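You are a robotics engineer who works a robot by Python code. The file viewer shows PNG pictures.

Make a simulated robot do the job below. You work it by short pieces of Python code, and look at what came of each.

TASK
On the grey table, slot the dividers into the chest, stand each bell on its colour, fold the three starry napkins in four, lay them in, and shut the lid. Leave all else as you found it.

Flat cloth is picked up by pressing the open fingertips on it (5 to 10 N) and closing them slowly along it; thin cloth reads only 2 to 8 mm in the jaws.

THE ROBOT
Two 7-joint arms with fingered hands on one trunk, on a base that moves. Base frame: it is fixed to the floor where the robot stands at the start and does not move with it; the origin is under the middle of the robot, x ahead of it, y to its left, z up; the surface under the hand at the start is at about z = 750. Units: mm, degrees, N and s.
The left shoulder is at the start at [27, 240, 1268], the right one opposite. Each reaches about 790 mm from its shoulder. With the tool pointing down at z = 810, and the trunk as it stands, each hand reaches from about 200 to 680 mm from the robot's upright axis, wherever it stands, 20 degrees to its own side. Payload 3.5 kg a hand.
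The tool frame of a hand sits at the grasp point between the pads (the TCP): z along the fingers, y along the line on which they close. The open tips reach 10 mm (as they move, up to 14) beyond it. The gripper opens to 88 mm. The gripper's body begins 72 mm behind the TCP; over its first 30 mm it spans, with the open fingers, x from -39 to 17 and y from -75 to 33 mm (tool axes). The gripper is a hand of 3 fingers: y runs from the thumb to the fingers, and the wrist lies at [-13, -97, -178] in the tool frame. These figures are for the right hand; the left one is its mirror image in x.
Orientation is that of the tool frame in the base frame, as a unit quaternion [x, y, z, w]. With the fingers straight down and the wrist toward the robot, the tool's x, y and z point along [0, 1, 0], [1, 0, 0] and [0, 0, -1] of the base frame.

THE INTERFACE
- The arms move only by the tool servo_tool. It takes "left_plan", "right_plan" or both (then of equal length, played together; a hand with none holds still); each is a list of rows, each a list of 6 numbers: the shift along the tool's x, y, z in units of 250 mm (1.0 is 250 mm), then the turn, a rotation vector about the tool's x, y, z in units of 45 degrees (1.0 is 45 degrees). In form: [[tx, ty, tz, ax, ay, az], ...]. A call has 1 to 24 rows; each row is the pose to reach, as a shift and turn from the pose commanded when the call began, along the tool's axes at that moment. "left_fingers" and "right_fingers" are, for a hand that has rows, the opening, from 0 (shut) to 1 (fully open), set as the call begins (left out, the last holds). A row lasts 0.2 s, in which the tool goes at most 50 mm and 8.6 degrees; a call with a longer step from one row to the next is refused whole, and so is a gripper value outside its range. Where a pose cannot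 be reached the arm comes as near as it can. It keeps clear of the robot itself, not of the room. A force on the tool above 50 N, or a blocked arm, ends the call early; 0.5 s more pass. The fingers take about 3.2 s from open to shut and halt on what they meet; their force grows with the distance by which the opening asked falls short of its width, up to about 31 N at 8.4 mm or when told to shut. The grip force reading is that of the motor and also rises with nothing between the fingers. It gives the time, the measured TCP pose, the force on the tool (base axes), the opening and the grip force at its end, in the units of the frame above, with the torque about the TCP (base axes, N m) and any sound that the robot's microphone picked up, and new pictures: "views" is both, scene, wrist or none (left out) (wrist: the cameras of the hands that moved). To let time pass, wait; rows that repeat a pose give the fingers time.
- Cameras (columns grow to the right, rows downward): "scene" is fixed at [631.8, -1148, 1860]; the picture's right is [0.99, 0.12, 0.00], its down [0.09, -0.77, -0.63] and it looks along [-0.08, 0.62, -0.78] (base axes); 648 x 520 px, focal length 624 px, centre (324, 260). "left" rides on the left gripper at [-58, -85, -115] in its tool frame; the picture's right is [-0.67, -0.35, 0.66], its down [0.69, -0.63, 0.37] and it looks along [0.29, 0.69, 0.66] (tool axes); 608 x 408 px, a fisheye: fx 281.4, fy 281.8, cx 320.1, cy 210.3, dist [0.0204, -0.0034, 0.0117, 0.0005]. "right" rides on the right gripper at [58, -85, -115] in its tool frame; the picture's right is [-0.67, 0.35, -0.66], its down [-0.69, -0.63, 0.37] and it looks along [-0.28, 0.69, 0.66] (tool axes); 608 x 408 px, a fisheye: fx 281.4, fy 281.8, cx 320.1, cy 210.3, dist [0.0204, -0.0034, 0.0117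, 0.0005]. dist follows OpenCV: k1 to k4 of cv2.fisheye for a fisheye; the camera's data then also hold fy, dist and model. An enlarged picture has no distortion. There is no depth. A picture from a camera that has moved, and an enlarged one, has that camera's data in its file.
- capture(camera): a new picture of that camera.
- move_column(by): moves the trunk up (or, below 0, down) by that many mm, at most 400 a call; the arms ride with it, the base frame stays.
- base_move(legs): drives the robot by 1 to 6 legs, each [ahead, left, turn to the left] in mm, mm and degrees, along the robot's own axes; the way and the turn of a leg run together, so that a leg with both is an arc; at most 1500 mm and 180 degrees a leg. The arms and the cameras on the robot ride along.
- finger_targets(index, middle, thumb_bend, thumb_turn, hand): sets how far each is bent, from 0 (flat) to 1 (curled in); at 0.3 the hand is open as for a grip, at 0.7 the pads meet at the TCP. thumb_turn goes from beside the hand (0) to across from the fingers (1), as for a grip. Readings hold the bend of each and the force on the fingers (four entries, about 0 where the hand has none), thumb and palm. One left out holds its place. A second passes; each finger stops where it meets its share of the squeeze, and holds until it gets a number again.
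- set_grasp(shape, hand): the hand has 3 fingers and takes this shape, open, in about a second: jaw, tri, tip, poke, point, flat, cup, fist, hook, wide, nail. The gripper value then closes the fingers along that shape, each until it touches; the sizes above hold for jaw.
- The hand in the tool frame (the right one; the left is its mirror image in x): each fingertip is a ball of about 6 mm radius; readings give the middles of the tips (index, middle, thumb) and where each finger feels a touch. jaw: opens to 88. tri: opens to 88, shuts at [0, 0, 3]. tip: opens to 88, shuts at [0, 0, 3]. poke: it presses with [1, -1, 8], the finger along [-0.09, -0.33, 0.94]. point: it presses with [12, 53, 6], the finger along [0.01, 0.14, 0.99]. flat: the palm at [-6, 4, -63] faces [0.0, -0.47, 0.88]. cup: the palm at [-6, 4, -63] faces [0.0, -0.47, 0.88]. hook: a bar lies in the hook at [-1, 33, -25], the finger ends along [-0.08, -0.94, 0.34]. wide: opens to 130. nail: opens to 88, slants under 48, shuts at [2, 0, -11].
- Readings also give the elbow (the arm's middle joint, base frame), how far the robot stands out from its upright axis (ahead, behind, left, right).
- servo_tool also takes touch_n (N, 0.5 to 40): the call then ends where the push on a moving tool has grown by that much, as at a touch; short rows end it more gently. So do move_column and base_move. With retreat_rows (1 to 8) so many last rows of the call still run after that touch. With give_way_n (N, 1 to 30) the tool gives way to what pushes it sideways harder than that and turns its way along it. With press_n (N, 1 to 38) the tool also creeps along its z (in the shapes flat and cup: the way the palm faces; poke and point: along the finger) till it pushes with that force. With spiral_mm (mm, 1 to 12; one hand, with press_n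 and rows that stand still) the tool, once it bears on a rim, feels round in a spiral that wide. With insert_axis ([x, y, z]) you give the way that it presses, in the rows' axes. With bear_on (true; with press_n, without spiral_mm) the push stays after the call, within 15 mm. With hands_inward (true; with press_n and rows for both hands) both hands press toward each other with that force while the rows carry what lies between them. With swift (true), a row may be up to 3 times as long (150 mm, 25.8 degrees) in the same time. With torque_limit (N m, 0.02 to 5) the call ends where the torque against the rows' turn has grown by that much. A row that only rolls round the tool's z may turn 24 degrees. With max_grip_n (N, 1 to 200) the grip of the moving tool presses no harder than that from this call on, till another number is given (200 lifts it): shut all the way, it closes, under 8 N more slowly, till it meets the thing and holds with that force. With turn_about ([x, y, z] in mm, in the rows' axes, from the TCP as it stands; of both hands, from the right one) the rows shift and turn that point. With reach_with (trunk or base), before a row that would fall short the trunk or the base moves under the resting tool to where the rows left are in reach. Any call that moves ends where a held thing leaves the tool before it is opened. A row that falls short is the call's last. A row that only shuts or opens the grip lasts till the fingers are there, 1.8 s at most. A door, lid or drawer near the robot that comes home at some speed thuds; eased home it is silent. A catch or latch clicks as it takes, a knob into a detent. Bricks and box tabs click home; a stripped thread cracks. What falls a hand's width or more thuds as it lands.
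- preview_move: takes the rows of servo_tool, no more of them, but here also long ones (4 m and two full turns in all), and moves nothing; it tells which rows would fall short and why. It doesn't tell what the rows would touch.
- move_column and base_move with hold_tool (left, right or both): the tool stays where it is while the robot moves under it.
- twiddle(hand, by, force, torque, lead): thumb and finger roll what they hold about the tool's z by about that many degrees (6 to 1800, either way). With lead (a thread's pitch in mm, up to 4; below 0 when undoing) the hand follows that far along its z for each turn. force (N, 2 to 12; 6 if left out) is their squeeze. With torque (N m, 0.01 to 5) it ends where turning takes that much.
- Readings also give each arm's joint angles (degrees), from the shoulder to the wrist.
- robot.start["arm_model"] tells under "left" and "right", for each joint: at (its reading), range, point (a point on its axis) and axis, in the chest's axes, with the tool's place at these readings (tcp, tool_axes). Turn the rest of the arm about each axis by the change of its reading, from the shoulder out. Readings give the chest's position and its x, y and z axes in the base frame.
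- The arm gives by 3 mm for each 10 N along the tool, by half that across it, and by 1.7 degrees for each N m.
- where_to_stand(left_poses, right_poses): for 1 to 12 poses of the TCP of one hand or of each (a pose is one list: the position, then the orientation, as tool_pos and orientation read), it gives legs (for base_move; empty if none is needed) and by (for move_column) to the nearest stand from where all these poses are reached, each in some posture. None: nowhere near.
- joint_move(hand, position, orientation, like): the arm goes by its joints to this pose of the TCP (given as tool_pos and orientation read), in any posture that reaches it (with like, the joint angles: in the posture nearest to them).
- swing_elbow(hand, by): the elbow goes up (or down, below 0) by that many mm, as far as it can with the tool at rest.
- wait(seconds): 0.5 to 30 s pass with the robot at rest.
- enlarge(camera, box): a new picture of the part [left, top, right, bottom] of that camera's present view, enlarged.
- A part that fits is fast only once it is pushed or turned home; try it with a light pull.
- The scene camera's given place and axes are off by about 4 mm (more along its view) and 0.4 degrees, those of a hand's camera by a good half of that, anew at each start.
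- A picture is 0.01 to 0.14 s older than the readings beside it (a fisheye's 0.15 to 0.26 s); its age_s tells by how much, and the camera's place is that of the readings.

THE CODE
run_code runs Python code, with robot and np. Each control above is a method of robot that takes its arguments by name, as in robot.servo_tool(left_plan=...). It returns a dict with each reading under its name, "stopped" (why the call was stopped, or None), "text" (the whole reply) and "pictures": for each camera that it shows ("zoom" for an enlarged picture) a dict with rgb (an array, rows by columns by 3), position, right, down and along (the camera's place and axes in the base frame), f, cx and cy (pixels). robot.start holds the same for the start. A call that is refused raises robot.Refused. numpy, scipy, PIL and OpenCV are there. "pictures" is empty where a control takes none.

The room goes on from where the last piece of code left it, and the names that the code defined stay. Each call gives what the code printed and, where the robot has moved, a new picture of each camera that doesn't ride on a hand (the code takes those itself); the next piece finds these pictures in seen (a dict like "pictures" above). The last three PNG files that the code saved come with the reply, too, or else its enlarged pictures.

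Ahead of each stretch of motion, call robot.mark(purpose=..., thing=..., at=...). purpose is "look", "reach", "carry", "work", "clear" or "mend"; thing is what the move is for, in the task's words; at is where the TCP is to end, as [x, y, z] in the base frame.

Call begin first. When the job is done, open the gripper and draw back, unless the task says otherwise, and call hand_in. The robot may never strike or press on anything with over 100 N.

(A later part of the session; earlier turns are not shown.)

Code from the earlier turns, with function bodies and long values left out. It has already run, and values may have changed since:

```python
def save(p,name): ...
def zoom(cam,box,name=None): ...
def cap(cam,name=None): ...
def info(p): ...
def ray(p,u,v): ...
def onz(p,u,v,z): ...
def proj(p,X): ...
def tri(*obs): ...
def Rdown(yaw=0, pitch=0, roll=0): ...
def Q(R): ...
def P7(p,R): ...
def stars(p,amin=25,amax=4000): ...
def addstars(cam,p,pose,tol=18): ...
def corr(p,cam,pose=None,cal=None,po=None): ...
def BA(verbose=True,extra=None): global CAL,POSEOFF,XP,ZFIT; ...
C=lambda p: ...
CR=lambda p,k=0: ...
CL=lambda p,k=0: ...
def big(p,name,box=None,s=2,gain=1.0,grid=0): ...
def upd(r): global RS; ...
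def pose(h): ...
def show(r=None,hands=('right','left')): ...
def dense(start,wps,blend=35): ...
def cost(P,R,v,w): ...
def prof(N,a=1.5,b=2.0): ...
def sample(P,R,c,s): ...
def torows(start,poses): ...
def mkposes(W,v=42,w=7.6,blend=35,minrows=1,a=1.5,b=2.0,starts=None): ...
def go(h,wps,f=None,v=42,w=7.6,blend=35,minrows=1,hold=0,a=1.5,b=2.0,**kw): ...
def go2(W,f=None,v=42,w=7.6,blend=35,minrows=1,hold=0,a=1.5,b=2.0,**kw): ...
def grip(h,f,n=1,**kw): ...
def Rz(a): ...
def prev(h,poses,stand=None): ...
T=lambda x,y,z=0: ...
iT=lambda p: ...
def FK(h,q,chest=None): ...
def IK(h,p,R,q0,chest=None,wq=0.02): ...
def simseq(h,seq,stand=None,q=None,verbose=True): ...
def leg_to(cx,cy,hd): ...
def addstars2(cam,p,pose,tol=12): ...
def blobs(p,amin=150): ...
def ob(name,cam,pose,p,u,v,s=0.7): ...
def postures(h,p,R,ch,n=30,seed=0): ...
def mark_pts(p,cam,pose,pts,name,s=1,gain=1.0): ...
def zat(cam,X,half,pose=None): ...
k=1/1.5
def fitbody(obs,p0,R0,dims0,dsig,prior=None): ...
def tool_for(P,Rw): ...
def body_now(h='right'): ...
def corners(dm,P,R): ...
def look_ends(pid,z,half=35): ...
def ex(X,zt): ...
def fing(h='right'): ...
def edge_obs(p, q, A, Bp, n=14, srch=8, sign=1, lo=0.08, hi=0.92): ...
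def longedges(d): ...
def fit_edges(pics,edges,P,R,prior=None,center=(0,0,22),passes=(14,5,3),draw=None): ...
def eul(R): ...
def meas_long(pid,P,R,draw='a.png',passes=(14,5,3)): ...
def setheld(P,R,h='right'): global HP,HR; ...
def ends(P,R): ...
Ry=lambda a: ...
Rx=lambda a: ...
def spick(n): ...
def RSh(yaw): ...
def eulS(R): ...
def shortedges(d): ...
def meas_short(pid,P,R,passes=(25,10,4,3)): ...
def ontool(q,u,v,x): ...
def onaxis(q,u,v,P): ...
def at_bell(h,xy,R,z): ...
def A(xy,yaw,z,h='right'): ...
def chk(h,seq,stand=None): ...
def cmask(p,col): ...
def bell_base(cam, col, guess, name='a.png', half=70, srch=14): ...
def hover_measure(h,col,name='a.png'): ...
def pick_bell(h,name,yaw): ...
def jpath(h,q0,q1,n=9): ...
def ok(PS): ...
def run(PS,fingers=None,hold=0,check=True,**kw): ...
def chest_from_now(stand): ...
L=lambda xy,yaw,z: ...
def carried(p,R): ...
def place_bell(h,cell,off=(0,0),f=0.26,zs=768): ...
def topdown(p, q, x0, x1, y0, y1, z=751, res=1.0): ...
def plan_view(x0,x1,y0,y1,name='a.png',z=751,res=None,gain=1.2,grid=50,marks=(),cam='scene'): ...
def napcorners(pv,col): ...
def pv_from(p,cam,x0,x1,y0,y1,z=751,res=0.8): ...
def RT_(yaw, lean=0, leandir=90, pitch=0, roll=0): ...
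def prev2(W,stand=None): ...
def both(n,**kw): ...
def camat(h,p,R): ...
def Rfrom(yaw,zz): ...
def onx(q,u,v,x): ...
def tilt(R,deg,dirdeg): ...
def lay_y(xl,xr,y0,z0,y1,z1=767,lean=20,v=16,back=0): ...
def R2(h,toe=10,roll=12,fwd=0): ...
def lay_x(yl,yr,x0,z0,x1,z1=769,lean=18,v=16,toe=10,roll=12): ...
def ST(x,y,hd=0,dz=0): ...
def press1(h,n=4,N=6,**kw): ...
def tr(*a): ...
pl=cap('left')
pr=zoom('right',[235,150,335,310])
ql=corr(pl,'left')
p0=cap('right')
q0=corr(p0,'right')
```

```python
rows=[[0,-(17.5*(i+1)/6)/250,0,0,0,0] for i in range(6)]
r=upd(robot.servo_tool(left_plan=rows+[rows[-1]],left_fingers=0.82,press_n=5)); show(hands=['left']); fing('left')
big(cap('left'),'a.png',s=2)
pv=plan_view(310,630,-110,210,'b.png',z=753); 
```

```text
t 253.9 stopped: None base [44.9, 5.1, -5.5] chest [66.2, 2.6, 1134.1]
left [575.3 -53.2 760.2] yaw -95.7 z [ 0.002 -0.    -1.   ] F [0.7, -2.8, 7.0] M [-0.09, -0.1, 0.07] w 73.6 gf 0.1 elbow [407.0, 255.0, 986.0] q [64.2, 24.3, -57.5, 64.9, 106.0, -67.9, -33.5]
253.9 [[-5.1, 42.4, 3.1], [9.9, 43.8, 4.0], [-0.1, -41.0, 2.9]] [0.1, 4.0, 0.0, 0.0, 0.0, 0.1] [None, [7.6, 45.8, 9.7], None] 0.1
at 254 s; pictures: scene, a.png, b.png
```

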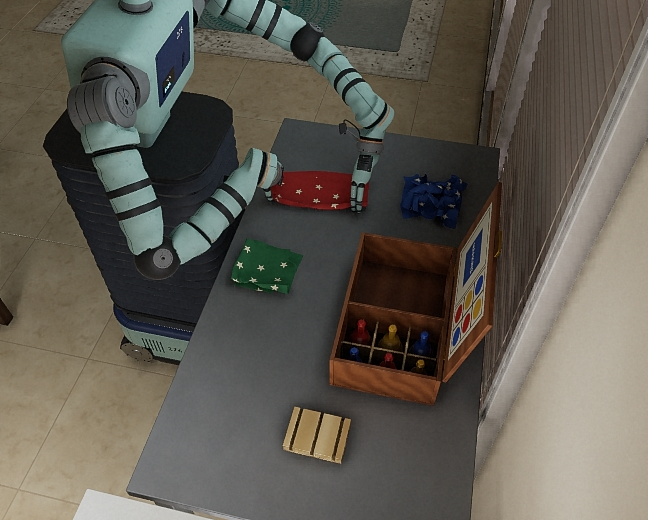

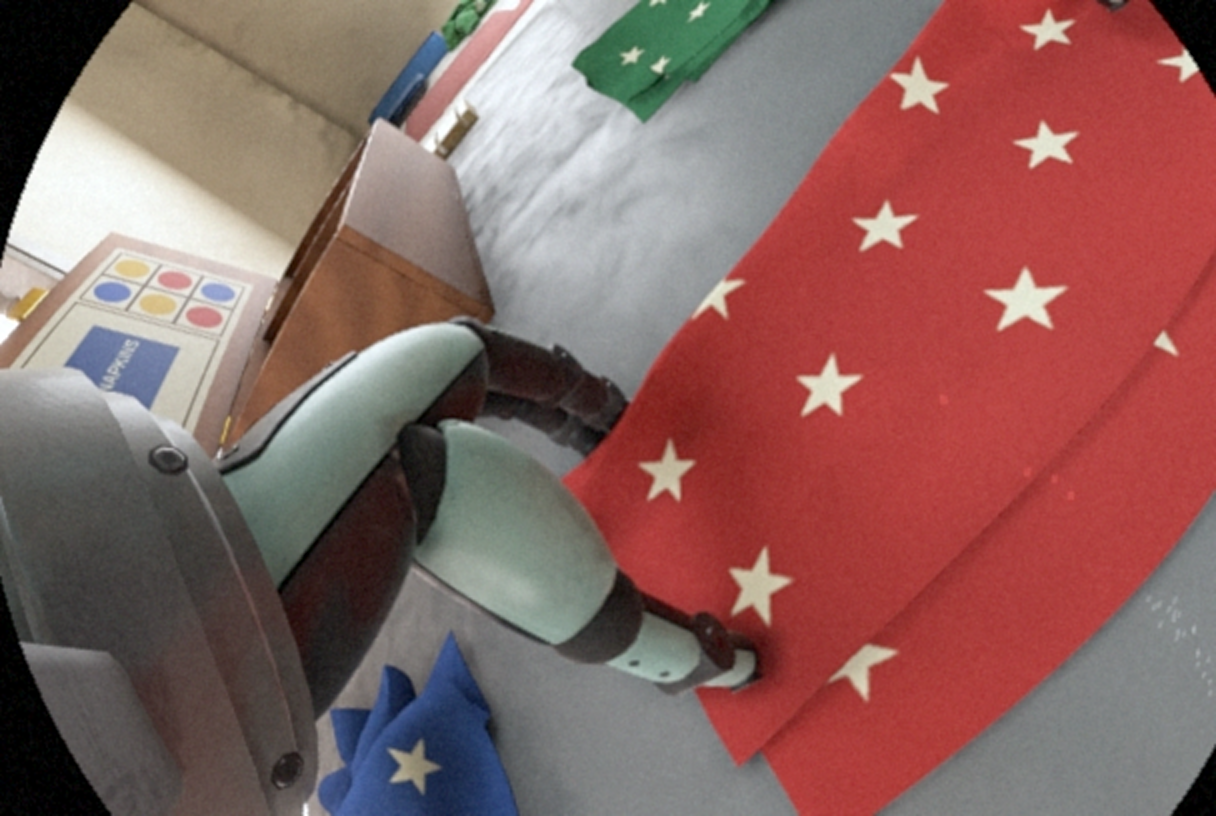

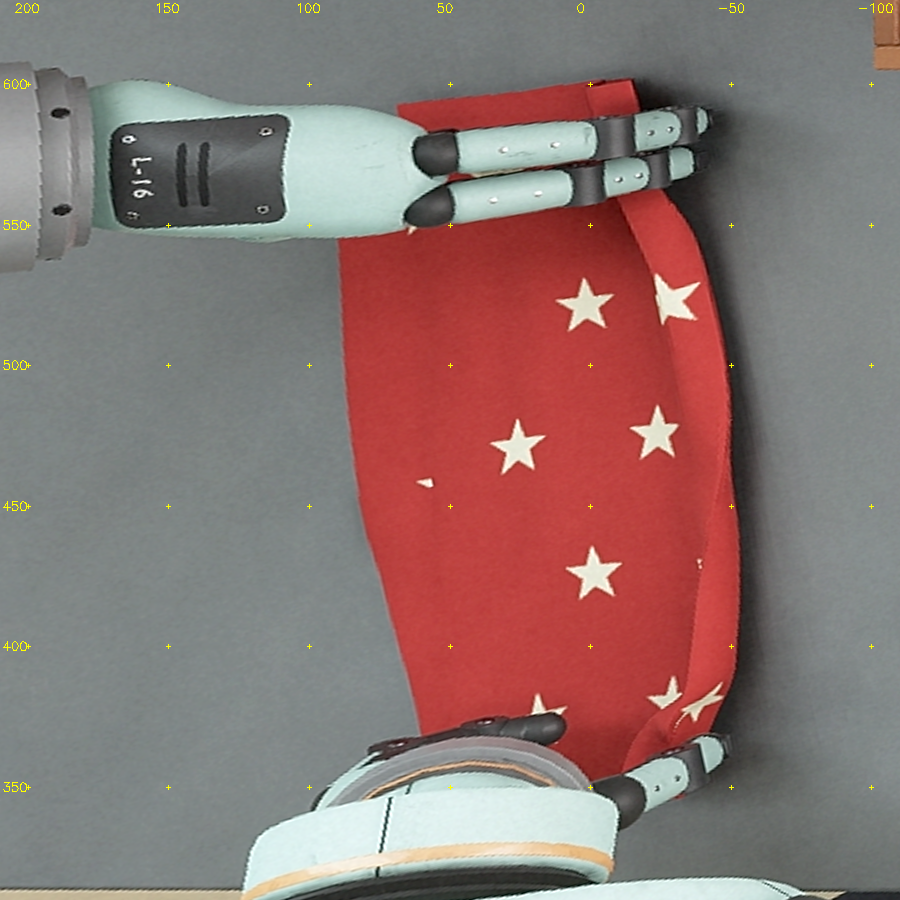

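```python
robot.mark(purpose='mend',thing='red napkin',at=T(576,15,760).tolist())
go('left',[(T(577,6,778),RT_(-90),4),(T(576,16,777),RT_(-90),3),(T(576,15,762),RT_(-90))],f=0.45,v=6,a=0.5)
r=press1('left',3,N=5); show(hands=['left']); fing('left')
big(cap('left'),'a.png',s=2)
big(zoom('scene',[315,160,385,215]),'b.png',s=1.5,gain=1.3)
```

```text
t 256.6 stopped: None base [44.9, 5.2, -5.5] chest [66.4, 3.0, 1134.0]
left [575.4 -41.  760.8] yaw -95.7 z [ 0.     0.004 -1.   ] F [0.6, -0.1, 5.1] M [-0.06, -0.05, 0.28] w 40.0 gf 0.1 elbow [406.0, 266.0, 986.0] q [63.4, 26.1, -57.1, 66.7, 106.2, -68.5, -33.3]
256.6 [[-5.5, 26.0, 2.7], [9.0, 25.7, 3.4], [-0.7, -25.8, 2.2]] [0.1, 0.0, 0.0, 0.0, 0.0, 0.0] [None, [7.6, 45.8, 9.7], None] 0.1
at 257 s; pictures: scene, a.png, b.png
```

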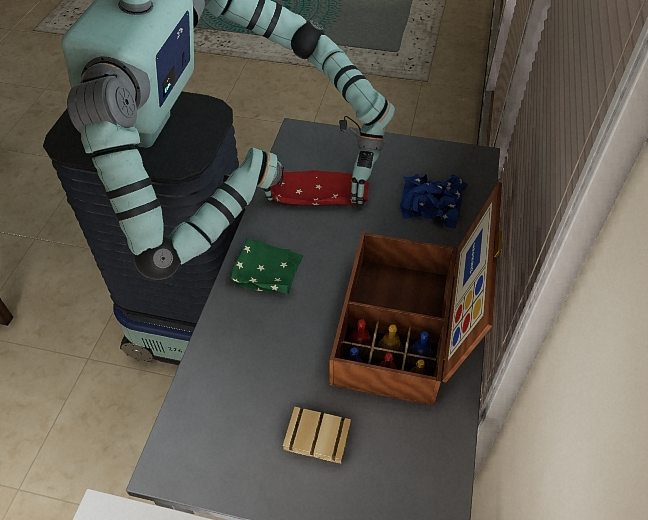

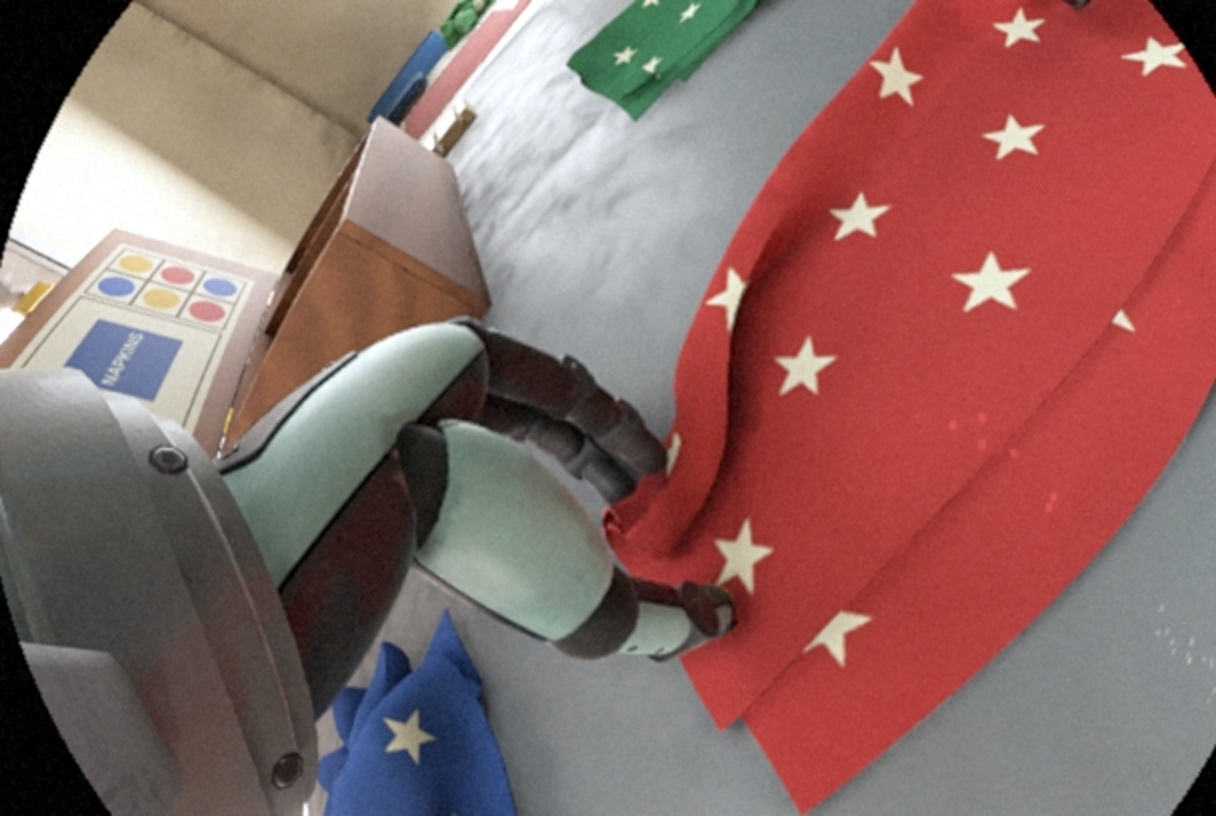

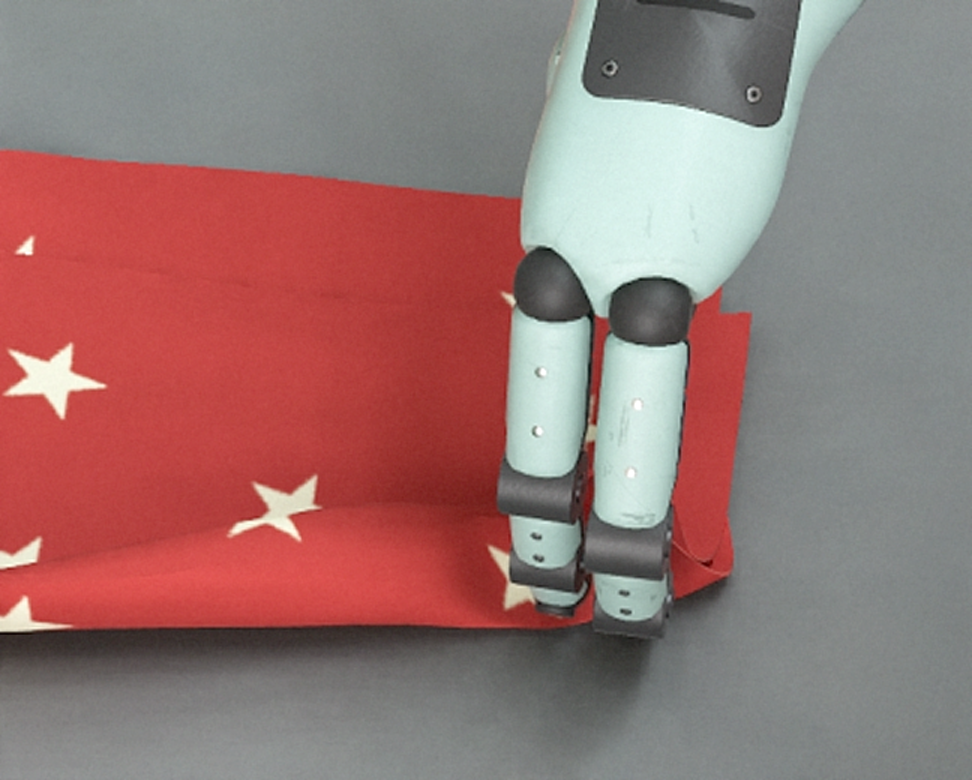

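```python
robot.mark(purpose='work',thing='red napkin',at=T(576,32,760).tolist())
rows=[[0,-(17*(i+1)/6)/250,0,0,0,0] for i in range(6)]
r=upd(robot.servo_tool(left_plan=rows+[rows[-1]],left_fingers=0.82,press_n=5)); show(hands=['left']); fing('left')
big(cap('left'),'a.png',s=2)
pv=plan_view(310,630,-110,210,'b.png',z=753); 
```

```text
t 258.5 stopped: None base [44.9, 5.2, -5.5] chest [66.5, 2.8, 1134.0]
left [576.7 -24.9 760.8] yaw -95.7 z [ 0.     0.008 -1.   ] F [0.6, -0.7, 3.9] M [0.11, -0.16, 0.13] w 59.2 gf 1.7 elbow [404.0, 278.0, 986.0] q [62.5, 28.3, -56.6, 68.5, 106.9, -69.3, -33.7]
258.5 [[-4.5, 31.6, 4.2], [9.2, 32.4, 3.1], [1.3, -34.5, 3.3]] [0.0, 0.0, 0.0, 0.0, 0.1, 0.0] [None, [7.6, 45.8, 9.7], None] 1.7
at 259 s; pictures: scene, a.png, b.png
```

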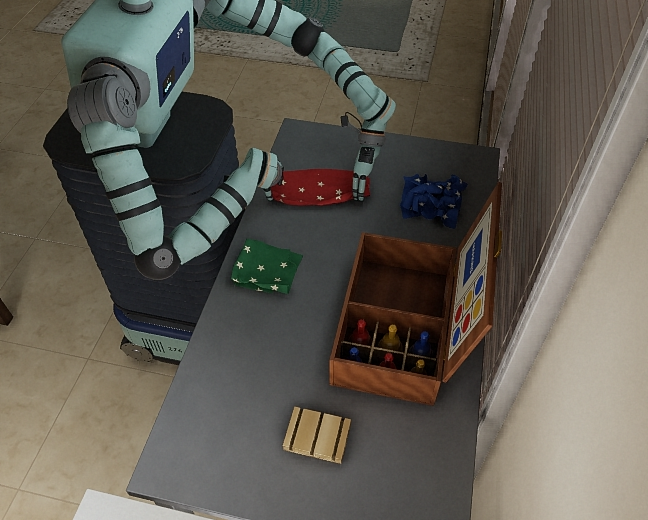

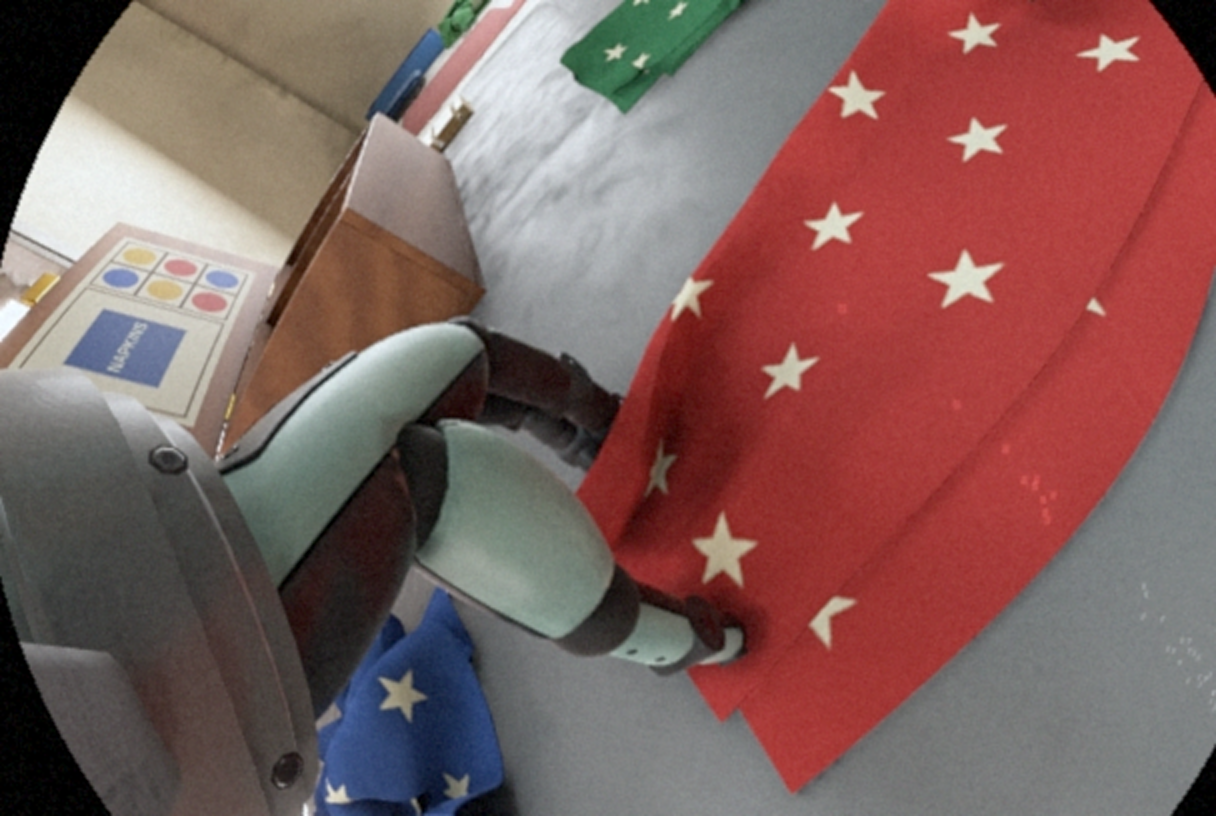

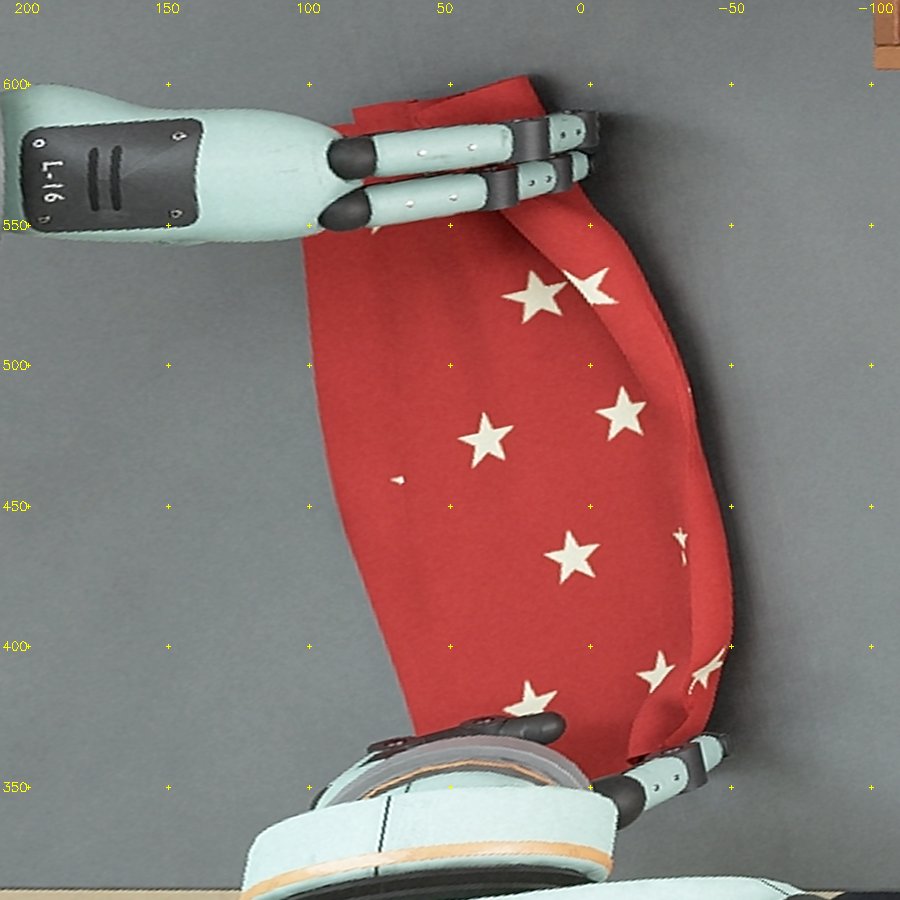

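```python
robot.mark(purpose='mend',thing='red napkin',at=T(578,22,780).tolist())
go('left',[(T(577,30,776),RT_(-90),5),(T(578,22,781),RT_(-90))],f=0.55,v=9,a=0.5,hold=2); show(hands=['left'])
big(cap('left'),'a.png',s=2)
pv=plan_view(310,630,-110,210,'b.png',z=753); 
big(zoom('scene',[262,155,382,220]),'c.png',s=1.5,gain=1.3)
```

```text
STOP stopped in row 5 (left hand): the held thing left the tool; the commanded pose is now the measured one
t 259.6 stopped: stopped in row 5 (left hand): the held thing left the tool; the commanded pose is now the measured one base [44.9, 5.2, -5.5] chest [67.0, 2.8, 1133.9]
left [577.7 -34.7 779.1] yaw -95.8 z [-0.    -0.002 -1.   ] F [-0.6, 0.5, -0.8] M [-0.27, 0.08, 0.02] w 42.0 gf 0.1 elbow [408.0, 276.0, 994.0] q [64.1, 28.4, -56.3, 69.7, 107.5, -70.2, -31.3]
at 260 s; pictures: scene, a.png, b.png, c.png
```

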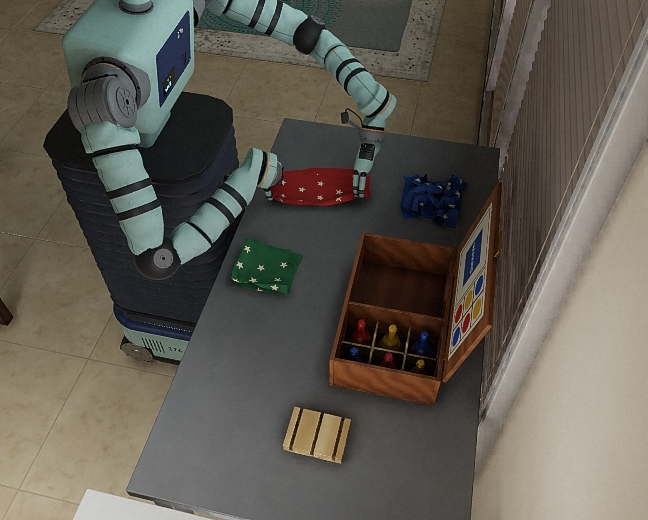

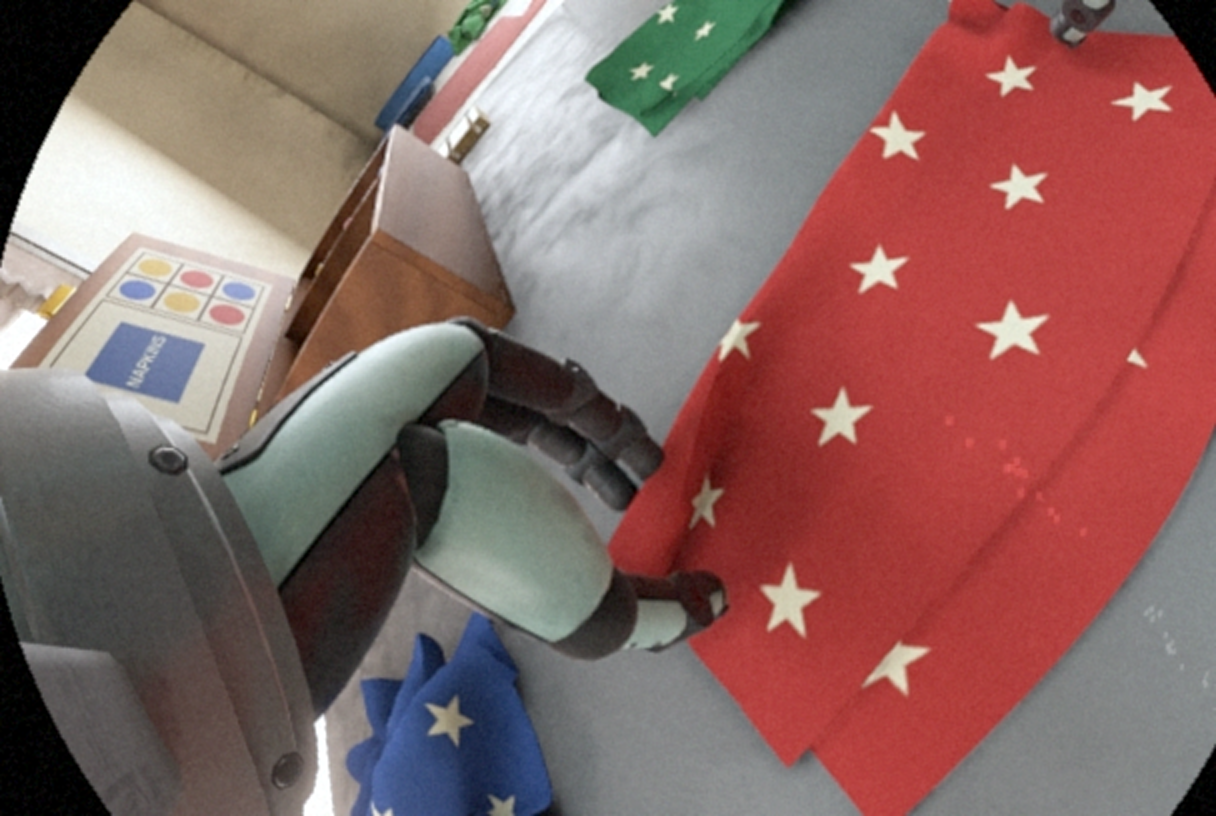

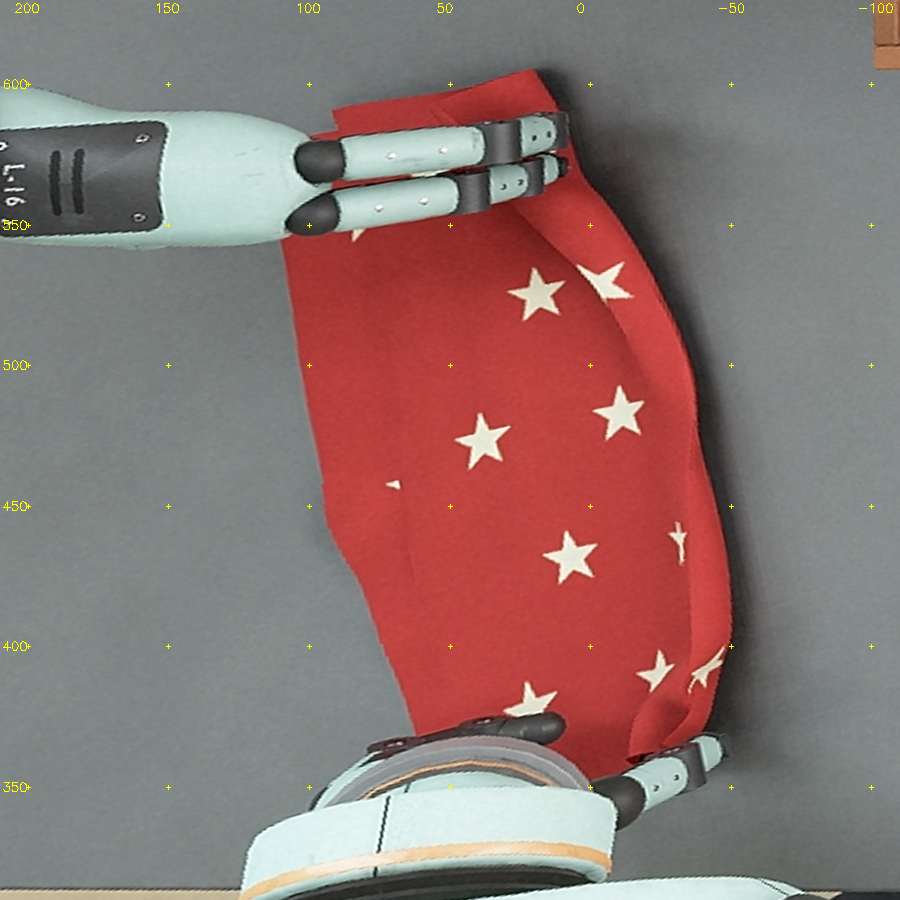

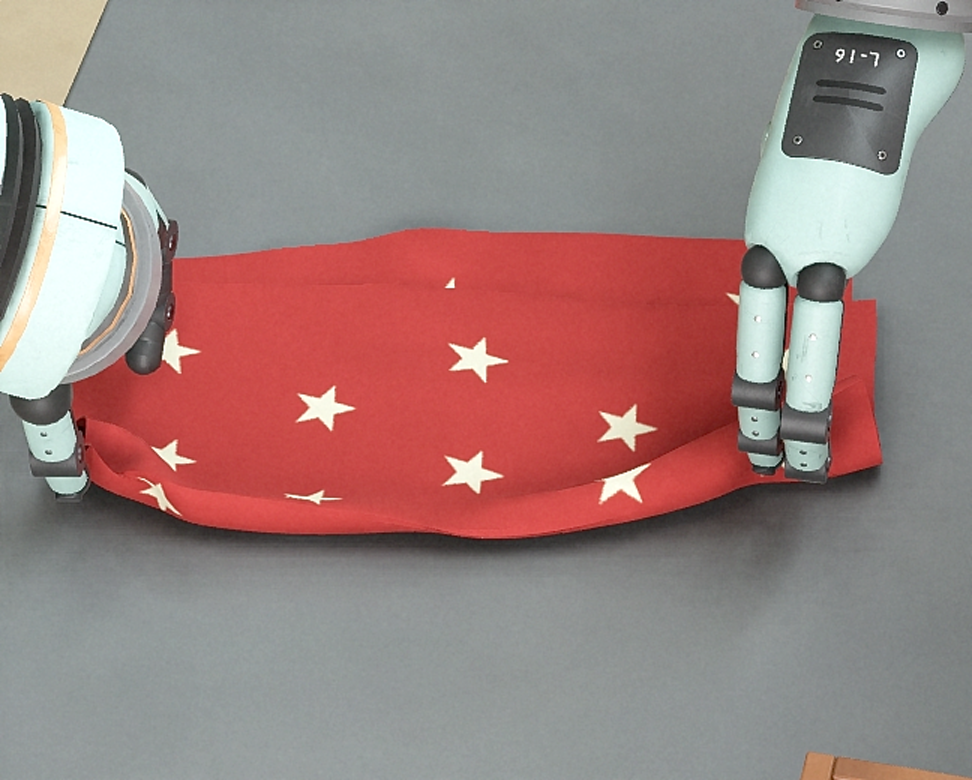

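```python
pl=zoom('left',[285,180,405,320]); ql=corr(pl,'left'); big(pl,'a.png',s=1.5,gain=1.5,grid=50)
ps=zoom('scene',[335,165,380,205]); qs=corr(ps,'scene'); big(ps,'b.png',s=1.5,gain=1.4,grid=50)
pr=zoom('right',[235,190,335,330]); qr=corr(pr,'right'); big(pr,'c.png',s=1.5,gain=1.6,grid=50)
print([iT(pose(h)[0]).round(1) for h in ('left','right')])
```

```text
[array([578.3,  23.4, 779.1]), array([368.2, -29.7, 774.6])]
at 260 s; pictures: a.png, b.png, c.png
```

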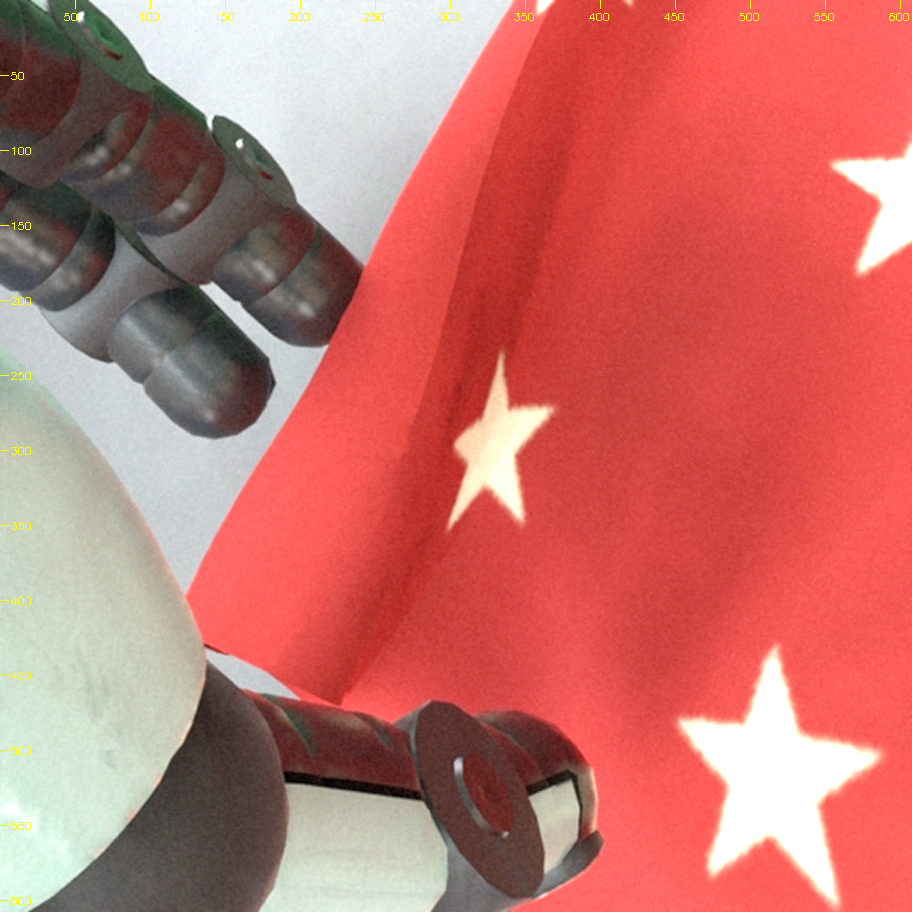

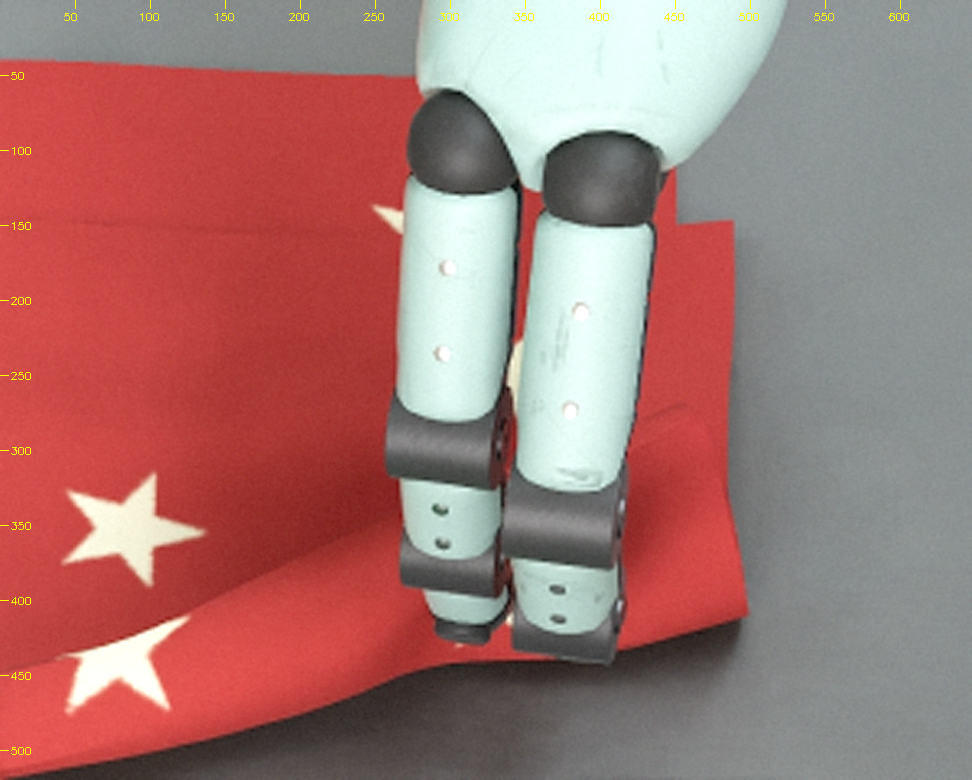

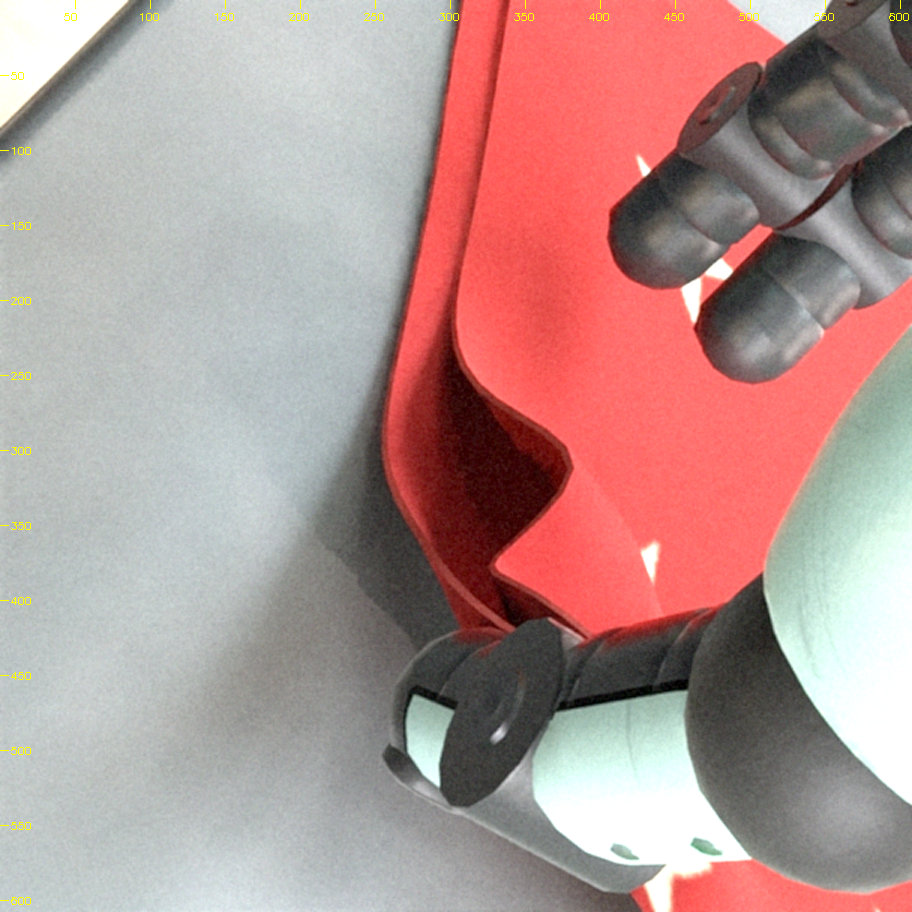

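```python
print('ridge end',tr((ql,342*k,703*k),(qs,690*k,405*k)))
print('shoulder end',tr((ql,205*k,645*k),(qs,728*k,510*k)))
print('foot end',iT(onz(qs,748*k,613*k,752)).round(),'foot',[iT(onz(qs,u*k,v*k,753)).round() for u,v in ((620,648),(430,665),(300,712),(150,752))])
print('star179',[iT(onz(ql,487*k,440*k,z)).round() for z in (752,756,760)])
print('silh L',[[iT(onz(ql,u*k,v*k,z)).round() for z in (765,770,775,780)] for u,v in ((260,470),(340,320))])
print('ridge L',[[iT(onz(ql,u*k,v*k,z)).round() for z in (760,765,770,775)] for u,v in ((370,530),(425,400))])
print('ridge S',[[iT(onz(qs,u*k,v*k,z)).round() for z in (760,765,770,775)] for u,v in ((640,432),(390,520))])
for n,(u,v) in dict(foot=(385,440),m1=(570,462),v=(492,568),top=(457,335)).items(): print(n,onx(qr,u*k,v*k,343))
```

```text
ridge end (array([593.,  33., 775.]), [2.6, 2.6])
shoulder end (array([603.,  17., 774.]), [0.6, 0.6])
foot end [606.  22. 752.] foot [array([591.,  11., 753.]), array([568.,   3., 753.]), array([554.,  -9., 753.]), array([537., -20., 753.])]
star179 [array([575.,   6., 752.]), array([573.,   9., 756.]), array([572.,  11., 760.])]
silh L [[array([594.,  -2., 765.]), array([591.,   2., 770.]), array([588.,   7., 775.]), array([585.,  11., 780.])], [array([577.,  -9., 765.]), array([575.,  -5., 770.]), array([573.,  -0., 775.]), array([571.,   4., 780.])]]
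ridge L [[array([588.,  10., 760.]), array([585.,  13., 765.]), array([583.,  17., 770.]), array([580.,  21., 775.])], [array([575.,   2., 760.]), array([573.,   6., 765.]), array([571.,  10., 770.]), array([569.,  14., 775.])]]
ridge S [[array([588.,  43., 760.]), array([588.,  38., 765.]), array([589.,  33., 770.]), array([590.,  28., 775.])], [array([559.,  20., 760.]), array([560.,  15., 765.]), array([561.,  11., 770.]), array([562.,   6., 775.])]]
foot [343. -55. 790.]
m1 [343. -68. 817.]
v [343. -74. 814.]
top [343. -46. 792.]
at 260 s; pictures: none, as the robot has not moved
```

```python
robot.mark(purpose='mend',thing='red napkin',at=T(578,12,773).tolist())
RLp=RT_(-66,35,-66)
go2({'left':[(T(581,9,778),RT_(-76,20,-76),5),(T(577,12,773),RLp)],'right':[(T(368,-32,770),RT_(90,4,-90))]},f={'left':0.37,'right':0.45},v=15,hold=1); show()
print([iT(pose(h)[0]).round(1) for h in ('left','right')])
big(zoom('left',[285,180,405,320]),'a.png',s=1.5,gain=1.5); big(zoom('right',[235,190,335,330]),'c.png',s=1.5,gain=1.6)
big(zoom('scene',[335,165,380,205]),'b.png',s=1.5,gain=1.4)
```

```text
t 261.6 stopped: None base [44.9, 5.2, -5.5] chest [67.0, 2.1, 1133.9]
right [362.6 -69.  770.2] yaw 84.2 z [ 0.012  0.071 -0.997] F [-1.6, 0.1, -0.3] M [0.18, -0.31, -0.17] w 38.8 gf 0.1 elbow [191.0, -406.0, 899.1] q [27.9, 37.6, -44.3, 122.0, 81.5, -78.6, -6.6]
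left [575.7 -46.4 773.3] yaw -71.5 z [-0.181  0.545 -0.819] F [1.2, 0.7, -0.7] M [-0.15, 0.44, 0.12] w 33.4 gf 0.2 elbow [426.0, 162.0, 1045.0] q [81.4, 11.9, -74.0, 49.4, 102.6, -90.2, 14.3]
[array([577.5,  11.5, 773.3]), array([367.7, -32.3, 770.2])]
at 262 s; pictures: scene, a.png, c.png, b.png
```

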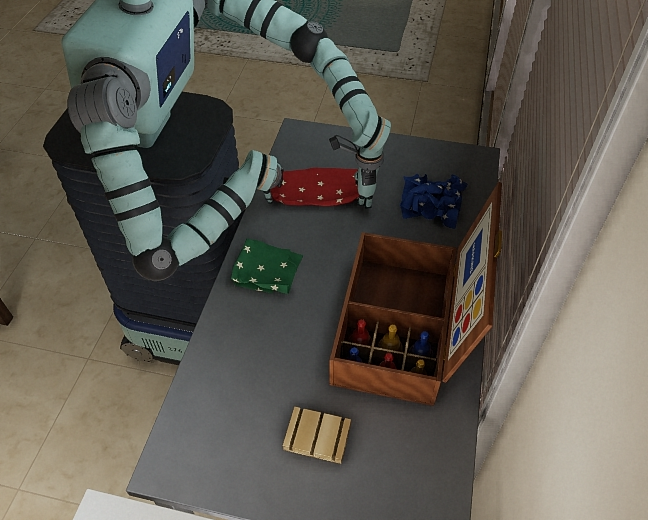

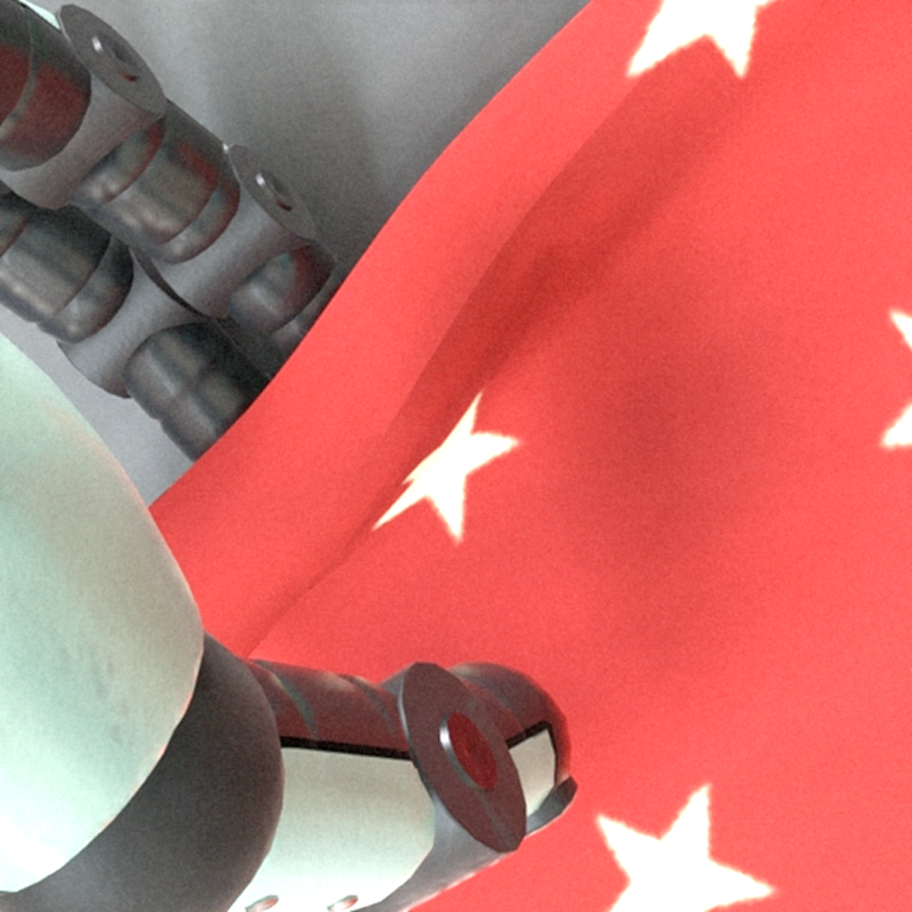

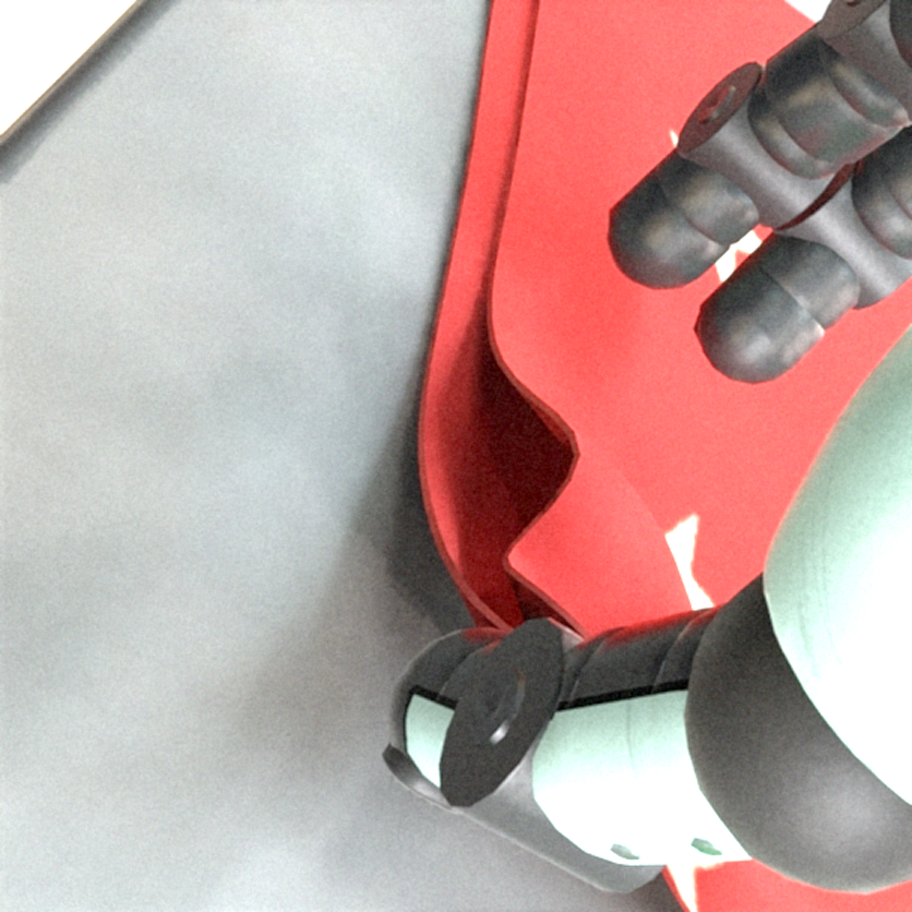

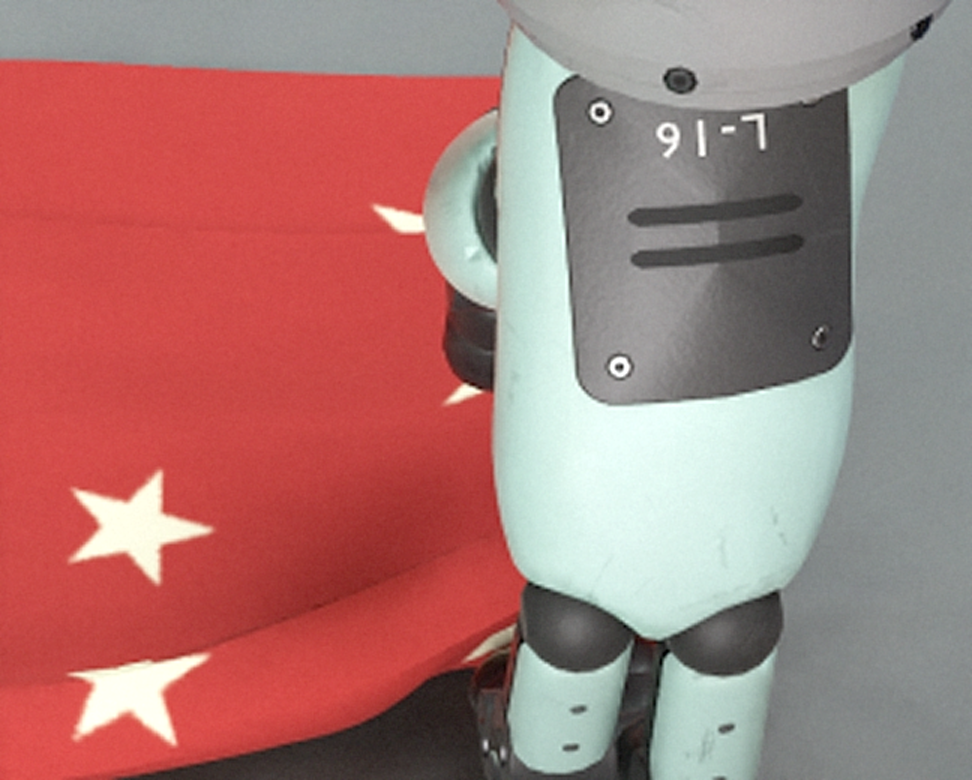

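```python
both(7,left_fingers=0,right_fingers=0,max_grip_n=14); show(); fing('left'); fing('right')
big(cap('left'),'a.png',s=2,gain=1.2); big(cap('right'),'c.png',s=2,gain=1.3)
big(zoom('scene',[262,155,382,220]),'b.png',s=1.5,gain=1.3)
```

```text
t 265.2 stopped: None base [44.9, 5.2, -5.5] chest [67.0, 2.4, 1133.9]
right [362.7 -68.8 770.3] yaw 84.2 z [ 0.012  0.071 -0.997] F [-1.3, 0.2, -0.1] M [0.18, -0.31, -0.17] w 0.0 gf 14.0 elbow [191.0, -406.0, 899.1] q [27.8, 37.6, -44.3, 122.0, 81.5, -78.6, -6.6]
left [575.7 -46.2 773.2] yaw -71.7 z [-0.18   0.543 -0.82 ] F [1.2, 0.5, -0.7] M [-0.15, 0.45, 0.12] w 0.0 gf 14.1 elbow [426.0, 163.0, 1045.0] q [81.3, 12.0, -74.0, 49.6, 102.6, -90.1, 14.3]
265.2 [[-7.2, 0.6, 3.5], [10.0, -0.1, 4.3], [1.0, -7.5, 3.0]] [0.0, 0.1, 0.0, 0.0, 0.1, 0.0] [None, [7.6, 45.8, 9.7], None] 14.1
265.2 [[5.1, 0.7, 2.5], [-5.9, 1.4, 5.5], [1.2, -3.8, 4.1]] [0.0, 0.0, 0.1, 0.0, 0.0, 0.1] [[2.7, 6.8, 2.5], [-7.2, 5.3, 2.4], [-2.0, -4.0, 3.1]] 14.0
at 265 s; pictures: scene, a.png, c.png, b.png
```

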